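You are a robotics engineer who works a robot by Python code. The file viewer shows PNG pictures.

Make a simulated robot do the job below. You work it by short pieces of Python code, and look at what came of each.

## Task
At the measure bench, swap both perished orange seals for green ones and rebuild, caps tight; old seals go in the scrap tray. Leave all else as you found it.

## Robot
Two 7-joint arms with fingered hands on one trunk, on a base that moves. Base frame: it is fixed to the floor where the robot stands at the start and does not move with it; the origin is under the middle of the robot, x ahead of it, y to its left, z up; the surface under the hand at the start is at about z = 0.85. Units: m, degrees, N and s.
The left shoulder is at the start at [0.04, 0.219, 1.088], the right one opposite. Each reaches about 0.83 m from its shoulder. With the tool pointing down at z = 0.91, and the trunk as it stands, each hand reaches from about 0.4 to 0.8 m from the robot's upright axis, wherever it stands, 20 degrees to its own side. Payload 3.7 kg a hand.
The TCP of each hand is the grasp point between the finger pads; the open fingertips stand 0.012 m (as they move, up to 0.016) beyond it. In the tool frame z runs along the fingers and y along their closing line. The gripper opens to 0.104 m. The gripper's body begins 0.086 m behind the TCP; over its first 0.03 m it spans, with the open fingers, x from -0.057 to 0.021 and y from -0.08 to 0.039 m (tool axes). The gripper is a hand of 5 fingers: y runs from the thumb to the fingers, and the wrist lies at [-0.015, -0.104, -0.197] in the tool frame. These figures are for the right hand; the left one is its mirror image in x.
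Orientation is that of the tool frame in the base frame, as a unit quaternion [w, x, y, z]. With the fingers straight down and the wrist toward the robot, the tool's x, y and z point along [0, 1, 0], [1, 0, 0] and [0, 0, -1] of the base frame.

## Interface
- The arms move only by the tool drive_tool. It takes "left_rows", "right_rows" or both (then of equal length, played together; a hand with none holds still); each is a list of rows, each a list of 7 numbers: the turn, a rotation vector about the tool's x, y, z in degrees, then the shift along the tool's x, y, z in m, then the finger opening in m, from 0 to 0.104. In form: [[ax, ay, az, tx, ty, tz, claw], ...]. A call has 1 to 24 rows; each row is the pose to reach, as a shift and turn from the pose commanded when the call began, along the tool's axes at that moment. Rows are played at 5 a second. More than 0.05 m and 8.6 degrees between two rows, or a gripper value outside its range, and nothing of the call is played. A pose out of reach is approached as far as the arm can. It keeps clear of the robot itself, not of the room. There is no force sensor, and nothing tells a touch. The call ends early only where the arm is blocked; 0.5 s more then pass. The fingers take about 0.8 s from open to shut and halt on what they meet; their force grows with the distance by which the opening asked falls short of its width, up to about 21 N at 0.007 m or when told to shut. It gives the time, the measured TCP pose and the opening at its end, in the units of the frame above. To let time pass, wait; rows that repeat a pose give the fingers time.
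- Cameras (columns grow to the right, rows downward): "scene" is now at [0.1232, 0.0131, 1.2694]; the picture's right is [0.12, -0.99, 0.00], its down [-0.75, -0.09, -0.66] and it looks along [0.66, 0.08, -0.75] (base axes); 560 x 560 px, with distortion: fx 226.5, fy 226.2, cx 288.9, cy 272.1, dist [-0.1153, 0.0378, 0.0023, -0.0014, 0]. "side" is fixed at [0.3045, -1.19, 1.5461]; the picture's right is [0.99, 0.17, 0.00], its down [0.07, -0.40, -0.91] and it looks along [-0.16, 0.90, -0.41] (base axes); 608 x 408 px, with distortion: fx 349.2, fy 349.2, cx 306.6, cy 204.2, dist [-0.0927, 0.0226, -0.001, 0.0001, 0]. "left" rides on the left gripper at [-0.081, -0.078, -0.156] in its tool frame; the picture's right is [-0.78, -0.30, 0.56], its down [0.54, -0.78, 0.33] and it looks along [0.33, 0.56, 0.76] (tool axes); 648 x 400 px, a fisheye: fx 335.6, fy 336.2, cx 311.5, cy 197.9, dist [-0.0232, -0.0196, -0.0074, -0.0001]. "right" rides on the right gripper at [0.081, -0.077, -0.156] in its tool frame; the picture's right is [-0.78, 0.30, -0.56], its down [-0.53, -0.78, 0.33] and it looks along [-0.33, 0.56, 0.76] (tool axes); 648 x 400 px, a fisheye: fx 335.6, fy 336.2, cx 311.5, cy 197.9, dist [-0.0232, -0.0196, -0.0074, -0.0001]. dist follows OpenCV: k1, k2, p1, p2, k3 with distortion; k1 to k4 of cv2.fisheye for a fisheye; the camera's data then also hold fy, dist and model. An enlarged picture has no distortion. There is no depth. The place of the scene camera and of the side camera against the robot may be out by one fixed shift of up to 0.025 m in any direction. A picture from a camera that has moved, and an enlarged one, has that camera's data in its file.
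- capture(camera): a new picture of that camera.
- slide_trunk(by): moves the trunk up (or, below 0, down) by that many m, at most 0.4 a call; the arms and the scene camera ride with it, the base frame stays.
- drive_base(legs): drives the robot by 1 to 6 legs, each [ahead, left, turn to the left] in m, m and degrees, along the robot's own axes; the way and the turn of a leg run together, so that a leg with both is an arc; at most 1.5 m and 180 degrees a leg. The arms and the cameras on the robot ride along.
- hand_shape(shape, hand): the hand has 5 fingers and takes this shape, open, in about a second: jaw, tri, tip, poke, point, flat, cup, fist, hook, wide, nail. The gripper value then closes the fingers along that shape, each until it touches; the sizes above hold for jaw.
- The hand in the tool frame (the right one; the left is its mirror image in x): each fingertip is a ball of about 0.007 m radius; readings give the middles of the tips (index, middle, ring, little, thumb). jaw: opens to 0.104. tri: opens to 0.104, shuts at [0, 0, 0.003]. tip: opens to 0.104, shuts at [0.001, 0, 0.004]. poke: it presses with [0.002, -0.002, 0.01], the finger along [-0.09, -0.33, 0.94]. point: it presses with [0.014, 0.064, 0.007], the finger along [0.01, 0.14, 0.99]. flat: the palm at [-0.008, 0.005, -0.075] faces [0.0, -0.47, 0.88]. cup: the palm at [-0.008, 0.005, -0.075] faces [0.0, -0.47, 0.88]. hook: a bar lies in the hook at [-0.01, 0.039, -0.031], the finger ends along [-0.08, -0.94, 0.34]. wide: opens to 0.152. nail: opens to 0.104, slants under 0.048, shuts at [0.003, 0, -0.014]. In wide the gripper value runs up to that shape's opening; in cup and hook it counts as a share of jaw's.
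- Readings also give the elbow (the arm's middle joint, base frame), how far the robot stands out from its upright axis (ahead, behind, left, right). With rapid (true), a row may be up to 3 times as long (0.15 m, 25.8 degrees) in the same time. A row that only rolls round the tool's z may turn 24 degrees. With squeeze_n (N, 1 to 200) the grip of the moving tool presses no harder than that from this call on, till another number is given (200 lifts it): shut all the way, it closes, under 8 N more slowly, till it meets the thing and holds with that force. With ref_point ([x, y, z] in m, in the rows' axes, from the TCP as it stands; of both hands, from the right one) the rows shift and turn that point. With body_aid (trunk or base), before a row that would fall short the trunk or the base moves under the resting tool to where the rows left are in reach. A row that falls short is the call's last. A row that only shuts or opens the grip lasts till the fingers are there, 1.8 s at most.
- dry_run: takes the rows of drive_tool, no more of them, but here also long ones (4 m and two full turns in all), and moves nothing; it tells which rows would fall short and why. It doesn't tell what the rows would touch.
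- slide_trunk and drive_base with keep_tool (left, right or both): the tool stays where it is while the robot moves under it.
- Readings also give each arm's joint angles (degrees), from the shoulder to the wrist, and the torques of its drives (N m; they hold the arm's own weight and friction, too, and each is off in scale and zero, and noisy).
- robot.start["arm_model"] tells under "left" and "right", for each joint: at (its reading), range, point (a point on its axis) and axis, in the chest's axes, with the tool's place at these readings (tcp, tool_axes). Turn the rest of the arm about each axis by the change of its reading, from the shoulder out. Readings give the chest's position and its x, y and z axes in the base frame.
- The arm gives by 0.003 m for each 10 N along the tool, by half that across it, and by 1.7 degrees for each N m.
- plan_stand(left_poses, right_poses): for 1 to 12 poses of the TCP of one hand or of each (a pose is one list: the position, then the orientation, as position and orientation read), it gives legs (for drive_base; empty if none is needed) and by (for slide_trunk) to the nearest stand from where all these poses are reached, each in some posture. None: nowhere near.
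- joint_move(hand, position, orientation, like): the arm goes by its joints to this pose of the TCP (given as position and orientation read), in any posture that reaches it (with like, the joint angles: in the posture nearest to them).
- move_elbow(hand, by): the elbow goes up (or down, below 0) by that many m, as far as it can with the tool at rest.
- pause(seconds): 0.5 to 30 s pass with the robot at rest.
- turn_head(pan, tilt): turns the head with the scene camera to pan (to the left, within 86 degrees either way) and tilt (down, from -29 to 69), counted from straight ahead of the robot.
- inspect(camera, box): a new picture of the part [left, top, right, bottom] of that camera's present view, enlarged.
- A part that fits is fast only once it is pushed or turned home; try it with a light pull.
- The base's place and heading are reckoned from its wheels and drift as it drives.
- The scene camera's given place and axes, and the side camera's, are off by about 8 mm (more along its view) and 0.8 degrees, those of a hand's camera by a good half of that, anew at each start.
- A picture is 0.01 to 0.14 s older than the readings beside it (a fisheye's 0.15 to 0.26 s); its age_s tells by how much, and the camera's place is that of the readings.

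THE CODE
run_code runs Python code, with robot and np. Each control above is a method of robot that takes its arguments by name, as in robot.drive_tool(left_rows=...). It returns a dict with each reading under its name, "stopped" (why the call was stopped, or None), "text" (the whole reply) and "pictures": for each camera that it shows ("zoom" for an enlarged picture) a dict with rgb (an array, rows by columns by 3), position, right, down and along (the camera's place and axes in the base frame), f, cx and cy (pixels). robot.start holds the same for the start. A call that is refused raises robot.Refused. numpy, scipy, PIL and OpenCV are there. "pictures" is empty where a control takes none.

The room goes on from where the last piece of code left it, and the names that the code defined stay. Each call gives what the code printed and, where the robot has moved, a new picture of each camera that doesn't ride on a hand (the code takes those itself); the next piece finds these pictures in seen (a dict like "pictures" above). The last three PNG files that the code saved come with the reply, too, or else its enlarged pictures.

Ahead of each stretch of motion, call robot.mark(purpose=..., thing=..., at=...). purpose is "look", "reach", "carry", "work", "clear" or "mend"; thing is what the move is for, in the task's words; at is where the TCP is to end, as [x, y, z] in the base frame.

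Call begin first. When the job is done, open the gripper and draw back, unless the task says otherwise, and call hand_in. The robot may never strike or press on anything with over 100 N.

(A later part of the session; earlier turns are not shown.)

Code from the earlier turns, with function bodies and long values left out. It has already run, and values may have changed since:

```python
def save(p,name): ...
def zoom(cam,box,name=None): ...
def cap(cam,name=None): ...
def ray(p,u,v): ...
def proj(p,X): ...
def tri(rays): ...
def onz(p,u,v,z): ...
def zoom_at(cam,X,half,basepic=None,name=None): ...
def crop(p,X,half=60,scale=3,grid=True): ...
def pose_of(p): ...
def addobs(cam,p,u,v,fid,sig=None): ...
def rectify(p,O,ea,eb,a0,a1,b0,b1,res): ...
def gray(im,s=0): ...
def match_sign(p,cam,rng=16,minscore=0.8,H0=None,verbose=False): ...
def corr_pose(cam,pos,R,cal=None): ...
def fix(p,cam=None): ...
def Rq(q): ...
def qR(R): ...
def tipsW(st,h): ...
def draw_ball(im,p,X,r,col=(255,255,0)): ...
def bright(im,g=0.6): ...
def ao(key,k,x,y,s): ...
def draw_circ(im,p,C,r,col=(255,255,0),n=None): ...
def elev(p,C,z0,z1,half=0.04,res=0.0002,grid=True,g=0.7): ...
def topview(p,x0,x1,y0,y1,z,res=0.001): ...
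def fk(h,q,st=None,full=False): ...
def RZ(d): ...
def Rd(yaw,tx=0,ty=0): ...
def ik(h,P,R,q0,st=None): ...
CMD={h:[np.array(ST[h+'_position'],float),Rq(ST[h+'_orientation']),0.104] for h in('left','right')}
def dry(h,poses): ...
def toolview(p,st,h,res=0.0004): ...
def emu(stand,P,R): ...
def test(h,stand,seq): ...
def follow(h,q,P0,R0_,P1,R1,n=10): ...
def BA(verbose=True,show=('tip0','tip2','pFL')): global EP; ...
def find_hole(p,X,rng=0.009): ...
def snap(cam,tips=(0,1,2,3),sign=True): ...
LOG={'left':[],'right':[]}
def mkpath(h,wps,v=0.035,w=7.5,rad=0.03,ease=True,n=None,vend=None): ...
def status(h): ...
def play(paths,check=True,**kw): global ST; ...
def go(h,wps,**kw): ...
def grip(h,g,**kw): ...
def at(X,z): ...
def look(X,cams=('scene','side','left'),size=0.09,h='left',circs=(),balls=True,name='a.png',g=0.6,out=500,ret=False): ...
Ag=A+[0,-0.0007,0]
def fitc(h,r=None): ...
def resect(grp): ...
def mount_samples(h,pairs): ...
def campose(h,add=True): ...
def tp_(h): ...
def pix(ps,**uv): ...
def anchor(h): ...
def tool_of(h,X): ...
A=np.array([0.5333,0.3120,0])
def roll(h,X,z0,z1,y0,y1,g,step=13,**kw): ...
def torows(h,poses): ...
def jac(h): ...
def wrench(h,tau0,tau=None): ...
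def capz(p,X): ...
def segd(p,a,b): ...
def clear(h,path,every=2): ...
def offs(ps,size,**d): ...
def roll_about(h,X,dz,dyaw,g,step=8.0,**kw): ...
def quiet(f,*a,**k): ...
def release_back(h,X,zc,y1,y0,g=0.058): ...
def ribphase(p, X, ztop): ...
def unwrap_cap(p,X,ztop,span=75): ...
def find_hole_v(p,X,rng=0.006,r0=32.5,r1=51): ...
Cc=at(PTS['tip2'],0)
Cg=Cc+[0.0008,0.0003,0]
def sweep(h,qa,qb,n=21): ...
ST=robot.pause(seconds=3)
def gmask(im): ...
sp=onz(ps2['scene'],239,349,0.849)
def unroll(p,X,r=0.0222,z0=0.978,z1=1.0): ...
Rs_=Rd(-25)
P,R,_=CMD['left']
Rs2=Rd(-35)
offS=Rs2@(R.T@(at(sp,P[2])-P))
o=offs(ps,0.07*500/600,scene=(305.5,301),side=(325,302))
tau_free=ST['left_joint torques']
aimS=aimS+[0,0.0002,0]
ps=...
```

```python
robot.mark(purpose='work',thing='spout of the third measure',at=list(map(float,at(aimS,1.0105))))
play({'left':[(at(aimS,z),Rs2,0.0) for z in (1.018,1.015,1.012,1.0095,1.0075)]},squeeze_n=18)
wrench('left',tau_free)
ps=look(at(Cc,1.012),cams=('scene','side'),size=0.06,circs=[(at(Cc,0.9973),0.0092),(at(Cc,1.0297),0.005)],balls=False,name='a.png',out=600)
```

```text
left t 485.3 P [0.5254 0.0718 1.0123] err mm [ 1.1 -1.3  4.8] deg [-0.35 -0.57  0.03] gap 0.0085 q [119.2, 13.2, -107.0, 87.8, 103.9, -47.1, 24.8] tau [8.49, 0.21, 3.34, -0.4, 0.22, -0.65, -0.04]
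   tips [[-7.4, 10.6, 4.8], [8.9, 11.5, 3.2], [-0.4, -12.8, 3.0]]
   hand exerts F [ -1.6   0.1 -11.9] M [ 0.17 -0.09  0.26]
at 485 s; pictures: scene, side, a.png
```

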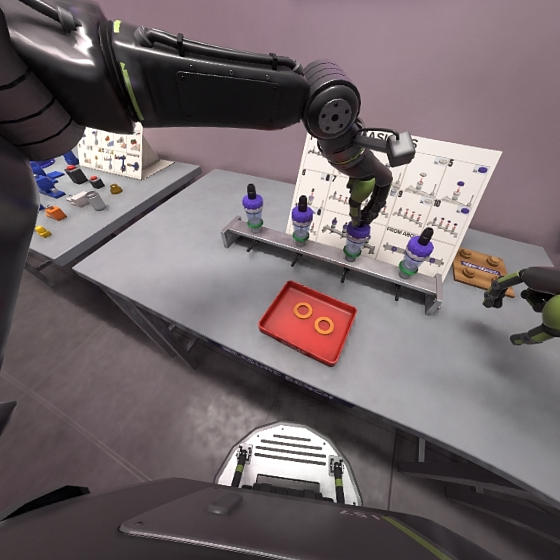

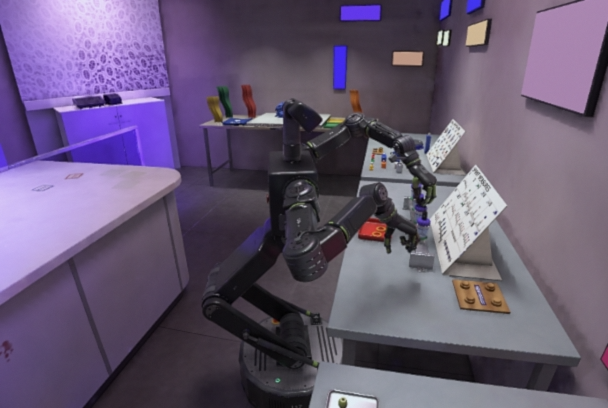

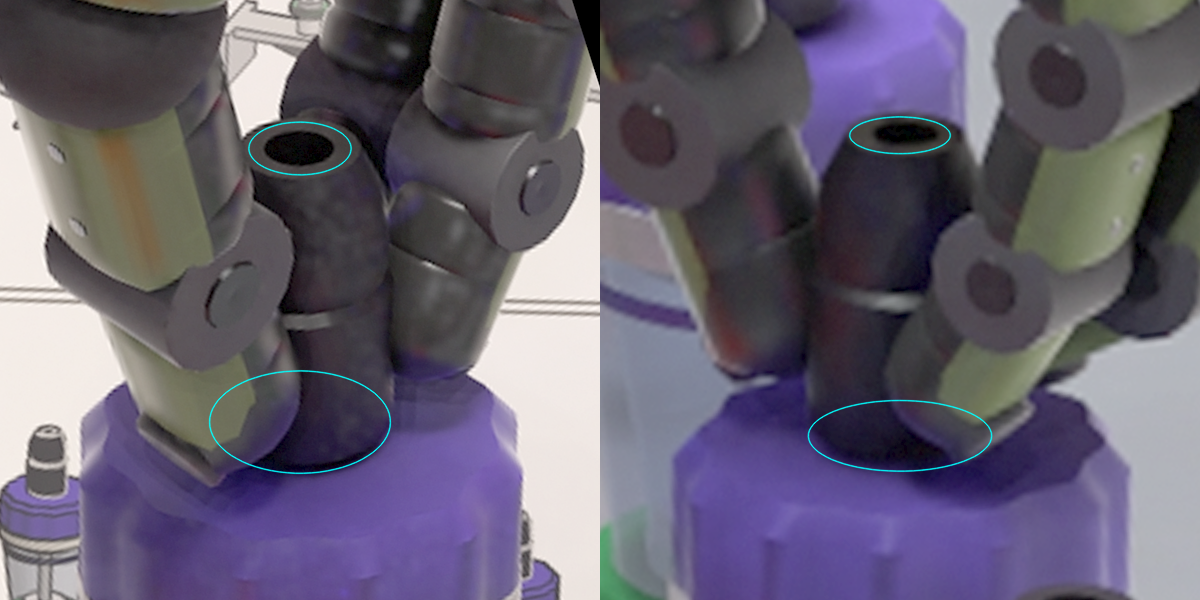

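```python
robot.mark(purpose='work',thing='spout of the third measure',at=list(map(float,at(aimS,1.0135))))
play({'left':[(at(aimS,z),Rs2,0.0) for z in (1.0105,1.0130,1.0142)]})
wrench('left',tau_free)
ps=look(at(Cc,1.012),cams=('scene','side'),size=0.06,circs=[(at(Cc,0.9973),0.0092),(at(Cc,1.0297),0.005)],balls=False,name='a.png',out=600)
```

```text
left t 485.9 P [0.5241 0.0735 1.0118] err mm [-0.2  0.4 -2.4] deg [-0.15 -0.21  0.03] gap 0.0087 q [119.3, 13.2, -106.7, 87.7, 104.2, -47.8, 24.7] tau [12.89, 2.42, 8.73, -2.78, 0.24, 0.23, -0.04]
   tips [[-7.4, 10.6, 4.8], [8.6, 11.7, 2.7], [-0.4, -12.8, 3.0]]
   hand exerts F [-3.1  1.1  0.8] M [0.14 0.13 0.05]
at 486 s; pictures: scene, side, a.png
```

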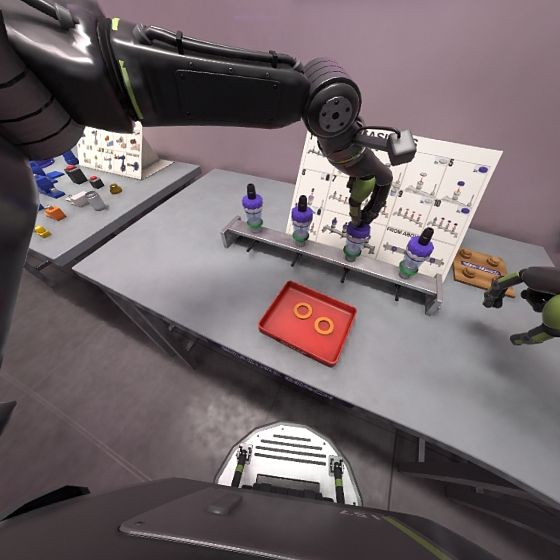

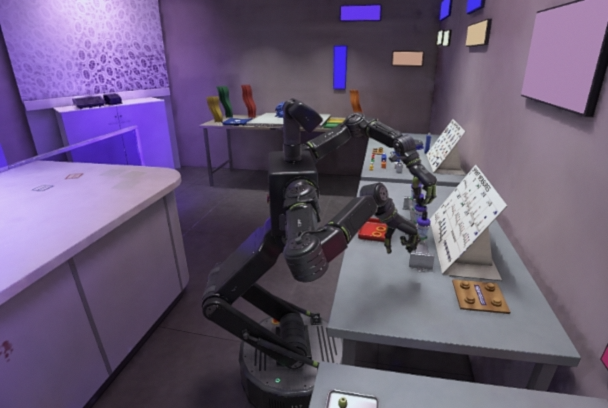

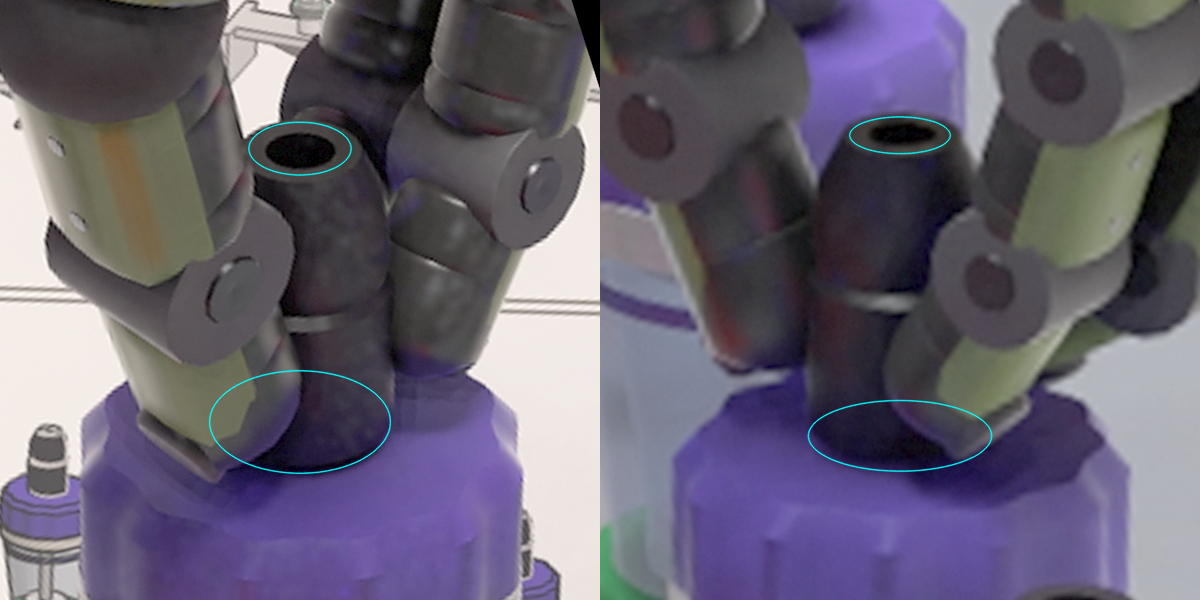

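```python
play({'left':[(at(aimS,1.0153),Rs2,0.0)]},check=False)
wrench('left',tau_free)
ps=look(at(Cc,1.012),cams=('scene','side'),size=0.06,circs=[(at(Cc,0.9973),0.0092),(at(Cc,1.0297),0.005)],balls=False,name='a.png',out=600)
```

```text
left t 486.3 P [0.524  0.0736 1.012 ] err mm [-0.3  0.5 -3.3] deg [-0.1  -0.05  0.03] gap 0.0087 q [119.3, 13.2, -106.7, 87.7, 104.3, -47.9, 24.6] tau [13.67, 3.0, 9.1, -4.24, 0.03, 0.51, -0.03]
   tips [[-7.4, 10.6, 4.8], [8.6, 11.7, 2.7], [-0.5, -12.3, 3.3]]
   hand exerts F [-0.7  1.6  2.7] M [ 0.07  0.32 -0.03]
at 486 s; pictures: scene, side, a.png
```

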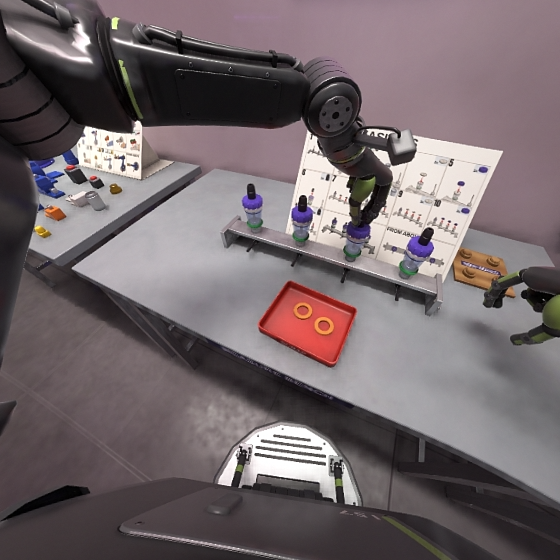

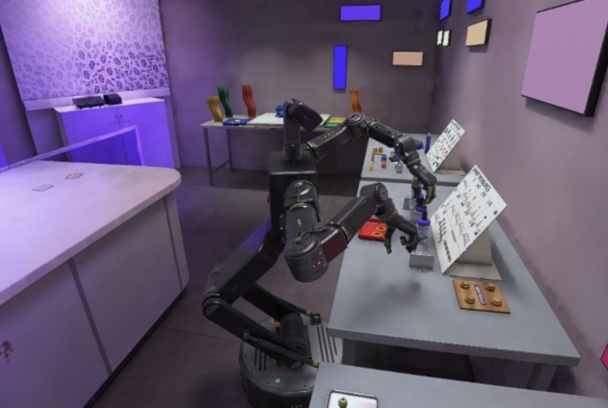

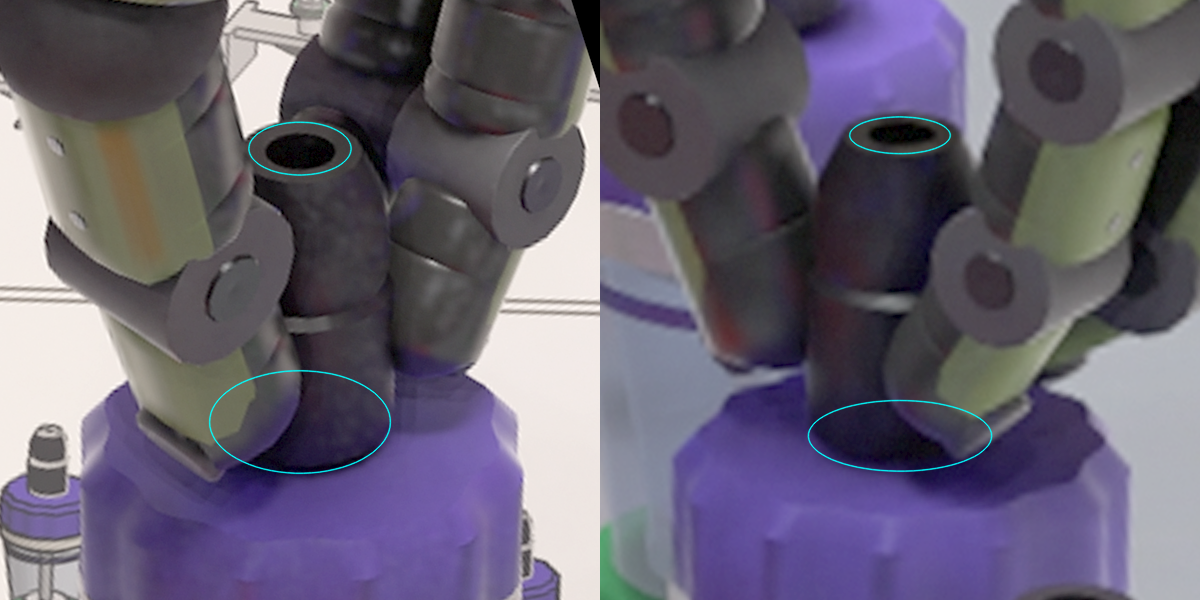

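```python
print(Ag,A)
robot.mark(purpose='clear',thing='spout of the third measure',at=list(map(float,at(aimS,1.07))))
play({'left':[(at(aimS,1.0135),Rs2,0.04)]},check=False)
zc=0.9957; yaw=5
path=mkpath('left',[(at(aimS,1.075),Rs2,0.05),(at(Ag,1.075),Rd(0),0.06),(at(Ag,zc),Rd(yaw),0.06)],v=[0.025,0.04,0.018],rad=0.022)
clear('left',path)
robot.mark(purpose='reach',thing='cap of the first measure',at=list(map(float,at(Ag,zc))))
play({'left':path})
psA=look(at(A,0.995),cams=('scene','side','left'),size=0.09,circs=[],balls=False,name='a.png',out=500)
ps=look(at(Cc,1.0),cams=('scene','side'),size=0.09,circs=[(at(Cc,1.0297),0.005)],balls=False,name='b.png',out=500)
```

```text
[0.532  0.3113 0.    ] [0.5333 0.312  0.    ]
left t 487.0 P [0.5238 0.0723 1.0123] err mm [-0.5 -0.8 -1.2] deg [-0.1  -0.05  0.03] gap 0.0151 q [119.2, 13.2, -106.6, 87.7, 104.3, -48.0, 24.5] tau [12.47, 2.13, 8.09, -3.62, -0.11, 0.72, -0.1]
   tips [[-8.0, 16.1, 4.6], [8.9, 15.3, 3.6], [-0.3, -15.8, 3.4]]
left {'upper': (0.293, 0, 'tip0'), 'fore': (0.14, 14, 'tip0'), 'wrist': (0.067, 14, 'tip0'), 'palm': (0.004, 14, 'tip0'), 'cam': (0.121, 14, 'tip1')} [ 125.   35. -122.   95.   90.  -53.   51.]
left t 490.6 P [0.5316 0.3115 0.9949] err mm [-0.4  0.2 -0.8] deg [ 0.23  0.25 -0.38] gap 0.0591 q [126.3, 34.8, -122.2, 95.4, 90.1, -52.4, 50.9] tau [12.06, -2.3, 8.22, -3.16, -0.31, 0.73, 0.02]
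   tips [[-8.0, 36.6, 3.2], [8.0, 37.0, 3.6], [1.0, -37.7, 2.8]]
at 491 s; pictures: scene, side, a.png, b.png
```

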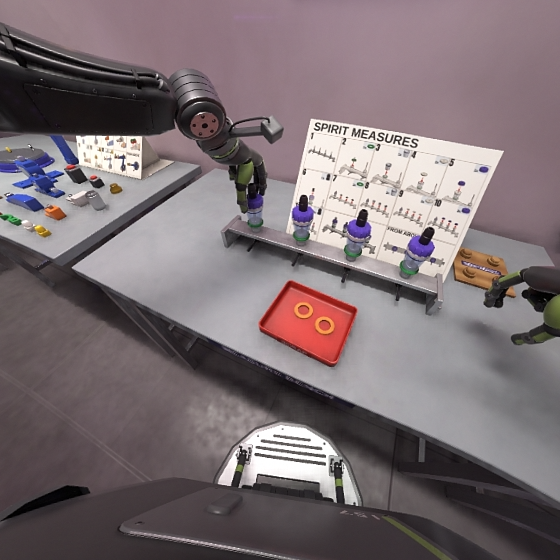

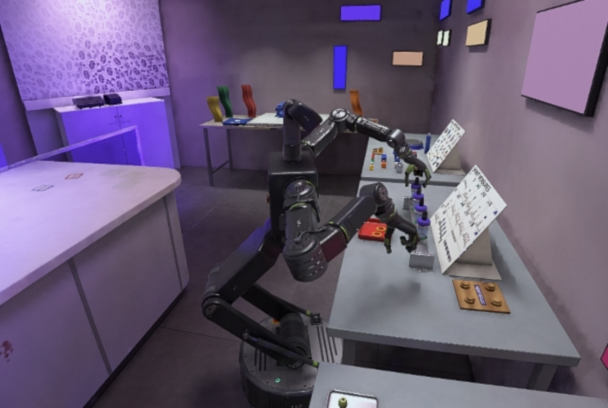

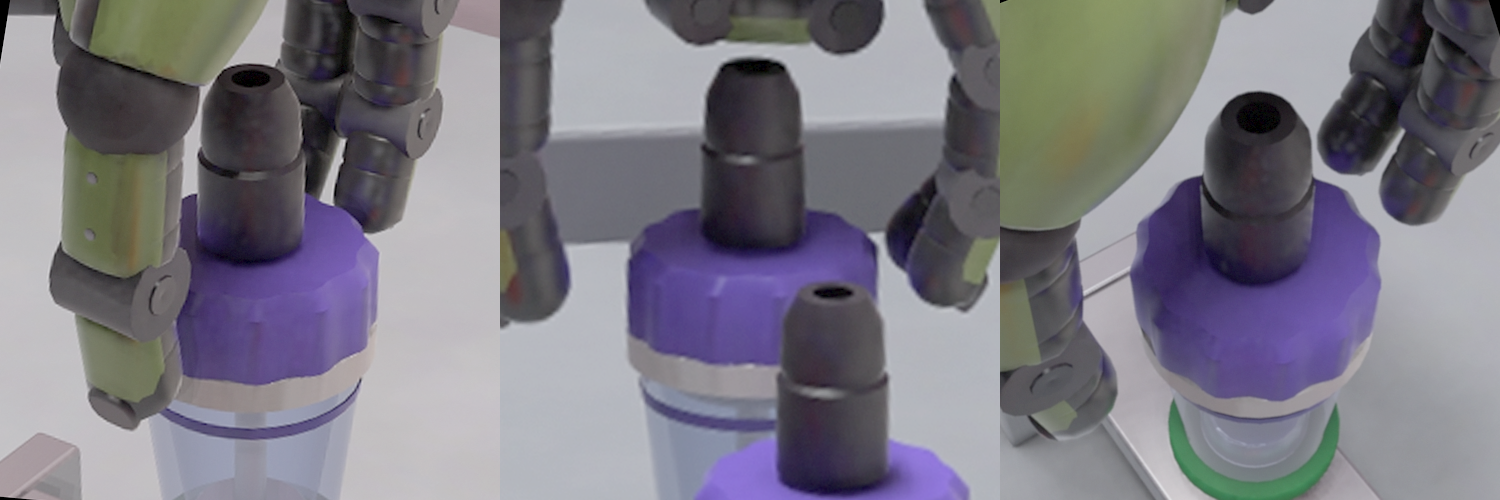

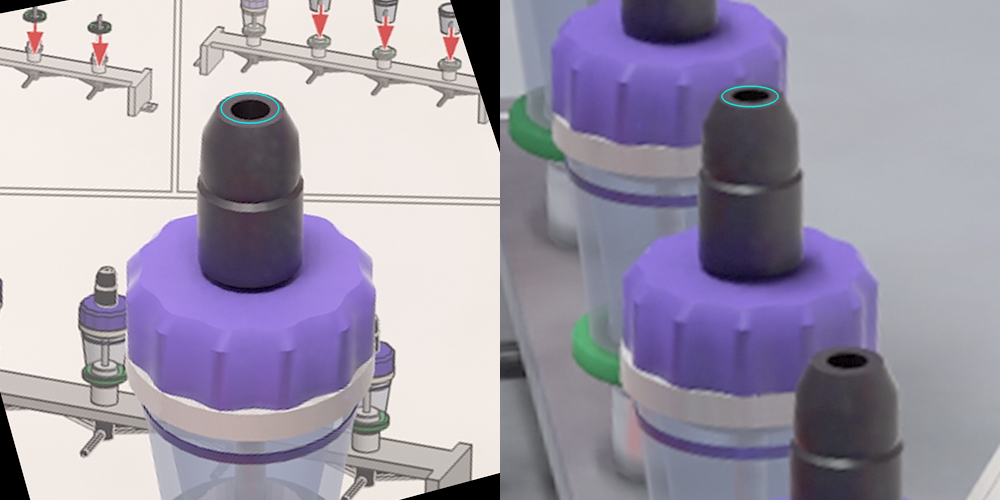

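```python
robot.mark(purpose='work',thing='cap of the first measure',at=list(map(float,at(Ag,zc))))
tauA=ST['left_joint torques']
grip('left',0.0,squeeze_n=200)
def ribs():
    q=look(at(A,0.99),cams=('scene','side'),size=0.07,circs=[],balls=False,name=None,out=500)
    o=[]
    for c in ('scene','side'):
        qq=dict(q[c]); qq['rgb']=bright(q[c]['rgb'],0.6); o.append(unroll(qq,A,z0=0.98,z1=1.0))
    return np.hstack(o)
rw=[ribs()]
for d in (20,8,8):
    roll('left',Ag,zc,zc,yaw,yaw-d,0.0,step=6); yaw-=d
    w=wrench('left',tauA); rw.append(ribs())
    if LOG['left'][-1][1][2]>1.25 or w[5]<-0.58: break
save(np.vstack(rw),'b.png')
```

```text
left t 492.1 P [0.5314 0.3117 0.9948] err mm [-0.6  0.4 -0.9] deg [ 0.23  0.25 -0.38] gap 0.0392 q [126.3, 34.8, -122.2, 95.4, 90.1, -52.4, 50.9] tau [12.58, -2.31, 8.06, -3.12, -0.39, 0.84, 0.08]
   tips [[-9.4, 29.0, 3.3], [8.7, 28.6, 4.9], [-0.5, -24.0, 2.6]]
left t 493.6 P [0.5321 0.3149 0.9965] err mm [0.1 3.6 0.8] deg [ 0.16 -0.02  0.94] gap 0.0367 q [120.4, 39.5, -115.3, 91.3, 100.1, -49.8, 21.3] tau [13.25, -5.5, 11.73, -1.18, 0.33, 2.23, -0.22]
   tips [[-9.4, 29.0, 3.3], [12.0, 25.0, 3.3], [-7.0, -23.3, 2.7]]
   hand exerts F [ 1.6 -7.4  2.5] M [ 0.27 -0.16 -0.44]
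left t 494.6 P [0.5317 0.3137 0.995 ] err mm [-0.3  2.4 -0.7] deg [0.38 0.25 1.4 ] gap 0.0362 q [118.6, 39.8, -113.4, 88.6, 106.2, -50.2, 8.9] tau [12.81, -5.92, 11.89, -1.24, 0.43, 2.06, -0.43]
   tips [[-9.4, 29.0, 3.3], [11.1, 26.1, 4.2], [-4.4, -24.0, 2.4]]
   hand exerts F [ 2.  -7.3  2.2] M [ 0.26 -0.1  -0.69]
at 495 s; pictures: scene, side, b.png
```

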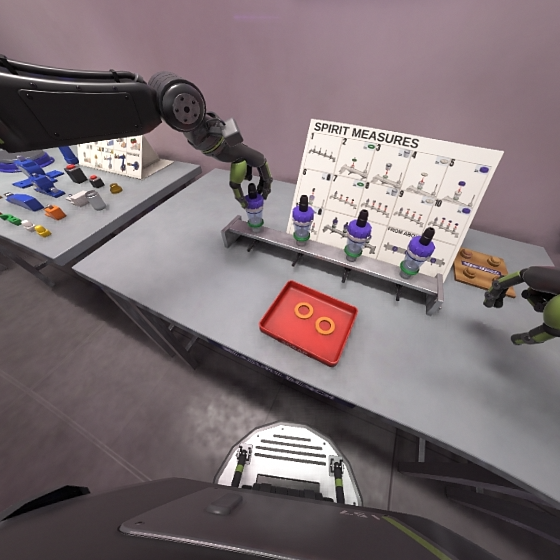

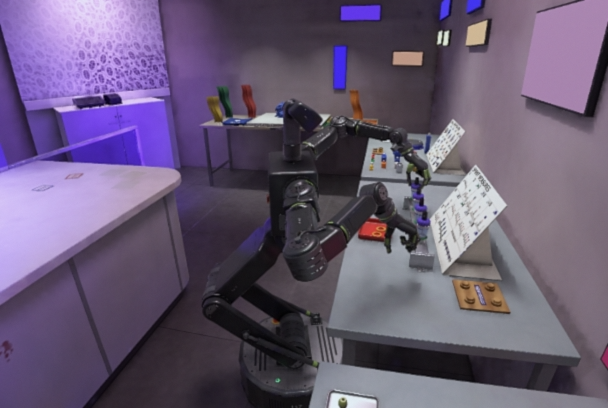

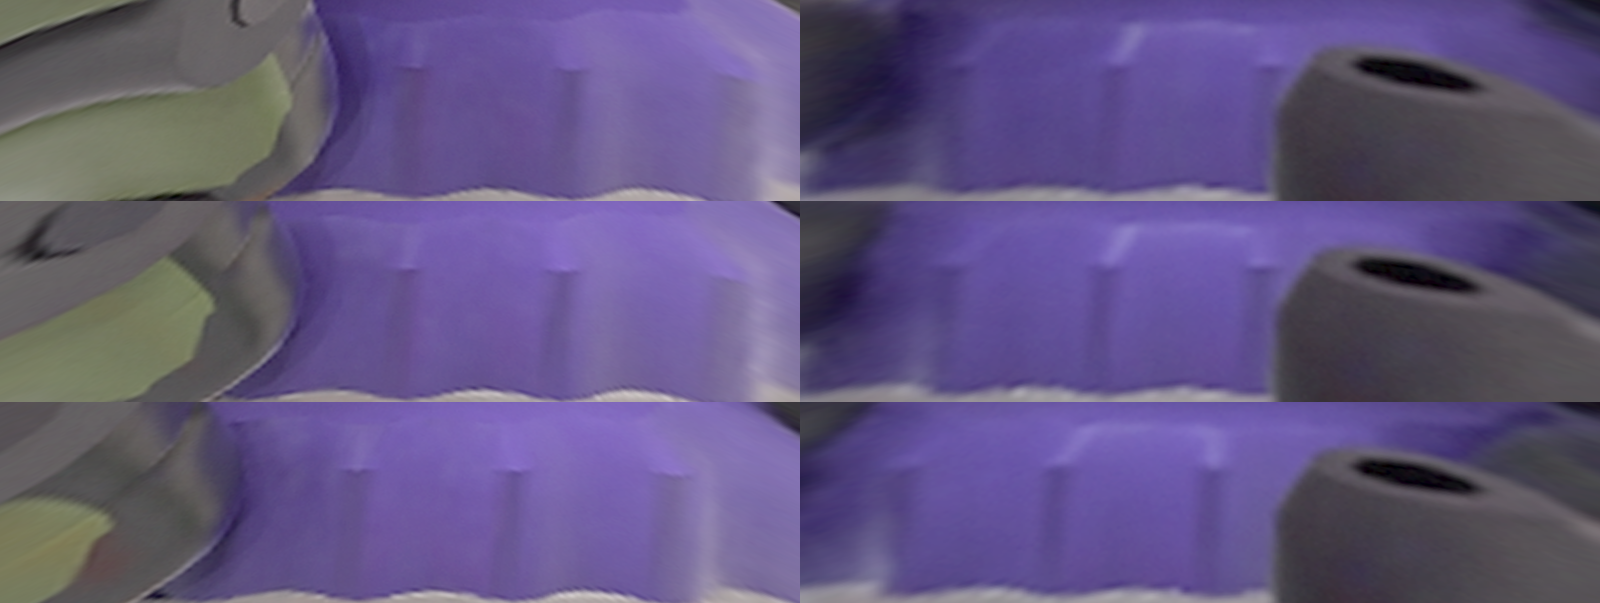

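```python
P,R,_=CMD['left']
rest=np.array([0.39,0.37,1.08])
robot.mark(purpose='clear',thing='cap of the first measure',at=list(map(float,rest)))
play({'left':[(P,R,0.062)]},check=False)
go('left',[(at(Ag,1.08),R,0.07),(rest,Rd(-20),0.08)],v=[0.024,0.04],rad=0.025)
Bx=np.array([0.529,0.192,0]); Dx=np.array([0.521,-0.048,0])
ims=[]
for X in (A,Bx,Cc,Dx):
    q=look(at(X,0.975),cams=('scene',),size=0.135,circs=[],balls=False,name=None,out=600)['scene']
    im=bright(q['rgb'],0.6)
    for z,r in ((1.0297,0.005),(0.9973,0.021),(0.933,0.0193)): draw_circ(im,q,at(X,z),r,(0,255,255))
    ims.append(im[:,110:490])
save(np.hstack(ims),'a.png')
ims=[]
for X,s in ((np.array([0.40,0.10,0.855]),0.25),(np.array([0.67,-0.27,0.86]),0.25)):
    ims.append(bright(look(X,cams=('scene',),size=s,circs=[],balls=False,name=None,out=600)['scene']['rgb'],0.7))
ims.append(bright(look(np.array([0.527,0.13,0.97]),cams=('side',),size=0.32,circs=[],balls=False,name=None,out=600)['side']['rgb'],0.6))
save(np.hstack(ims),'b.png')
```

```text
left t 496.1 P [0.5324 0.3105 0.9965] err mm [ 0.4 -0.8  0.8] deg [0.25 0.03 0.16] gap 0.064 q [118.2, 39.8, -112.8, 88.4, 107.0, -50.3, 7.1] tau [13.02, -2.59, 8.5, -2.21, 0.01, 1.01, 0.0]
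   tips [[-7.7, 37.5, 4.3], [8.8, 38.6, 4.3], [-0.1, -39.0, 3.2]]
left t 498.9 P [0.3896 0.3712 1.0791] err mm [-0.4  1.2 -0.9] deg [ 0.23 -0.12 -0.2 ] gap 0.0813 q [136.2, 63.5, -110.7, 108.3, 109.7, -67.4, 9.2] tau [7.92, -9.13, 8.27, -2.64, -0.04, 1.05, 0.04]
   tips [[-7.8, 47.4, 3.7], [9.3, 46.6, 4.2], [-0.1, -47.3, 2.3]]
at 499 s; pictures: scene, side, a.png, b.png
```

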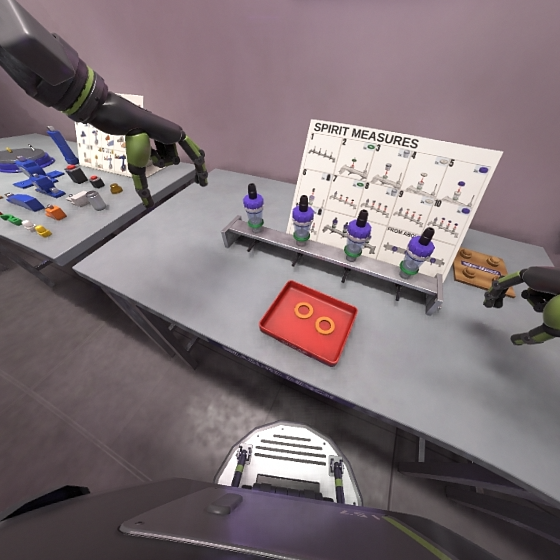

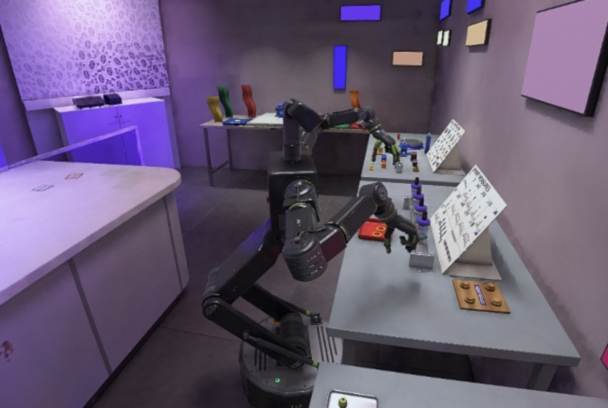

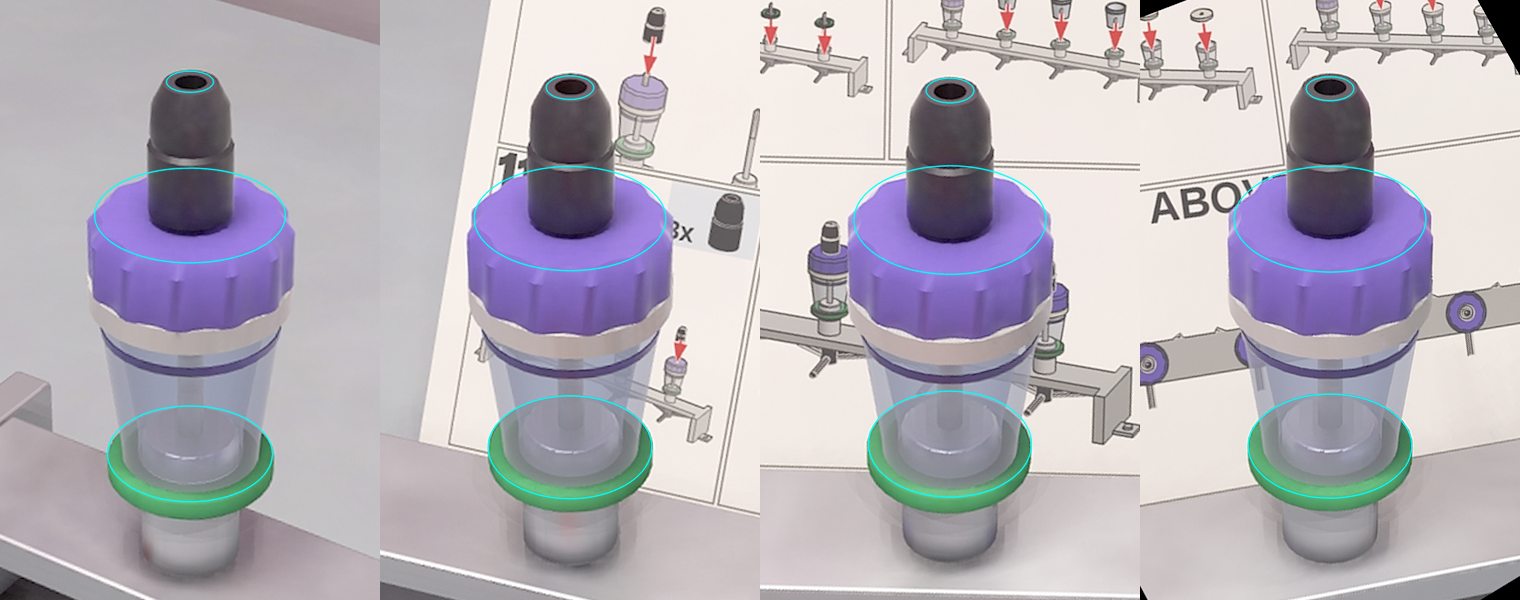

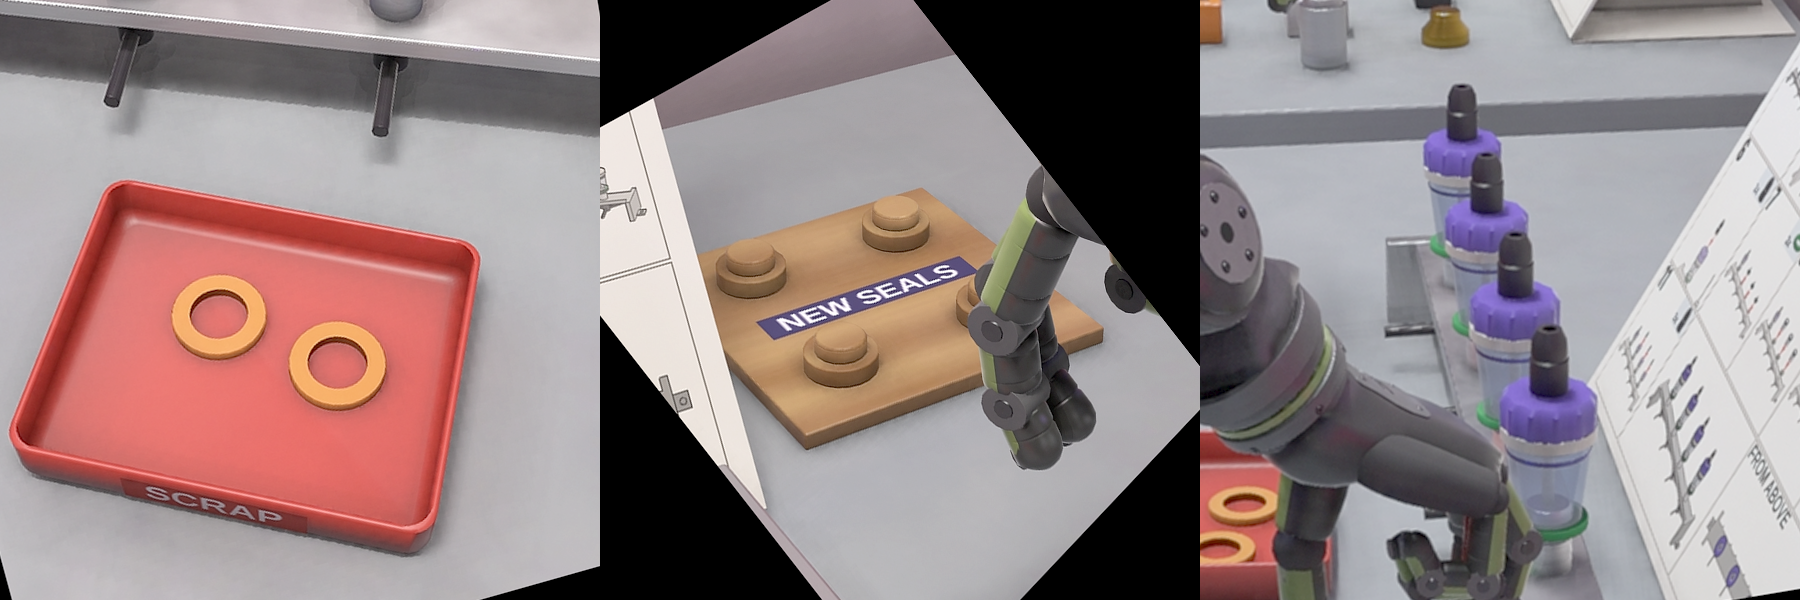

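Request:
hand_in()

```text
Handed in.
```

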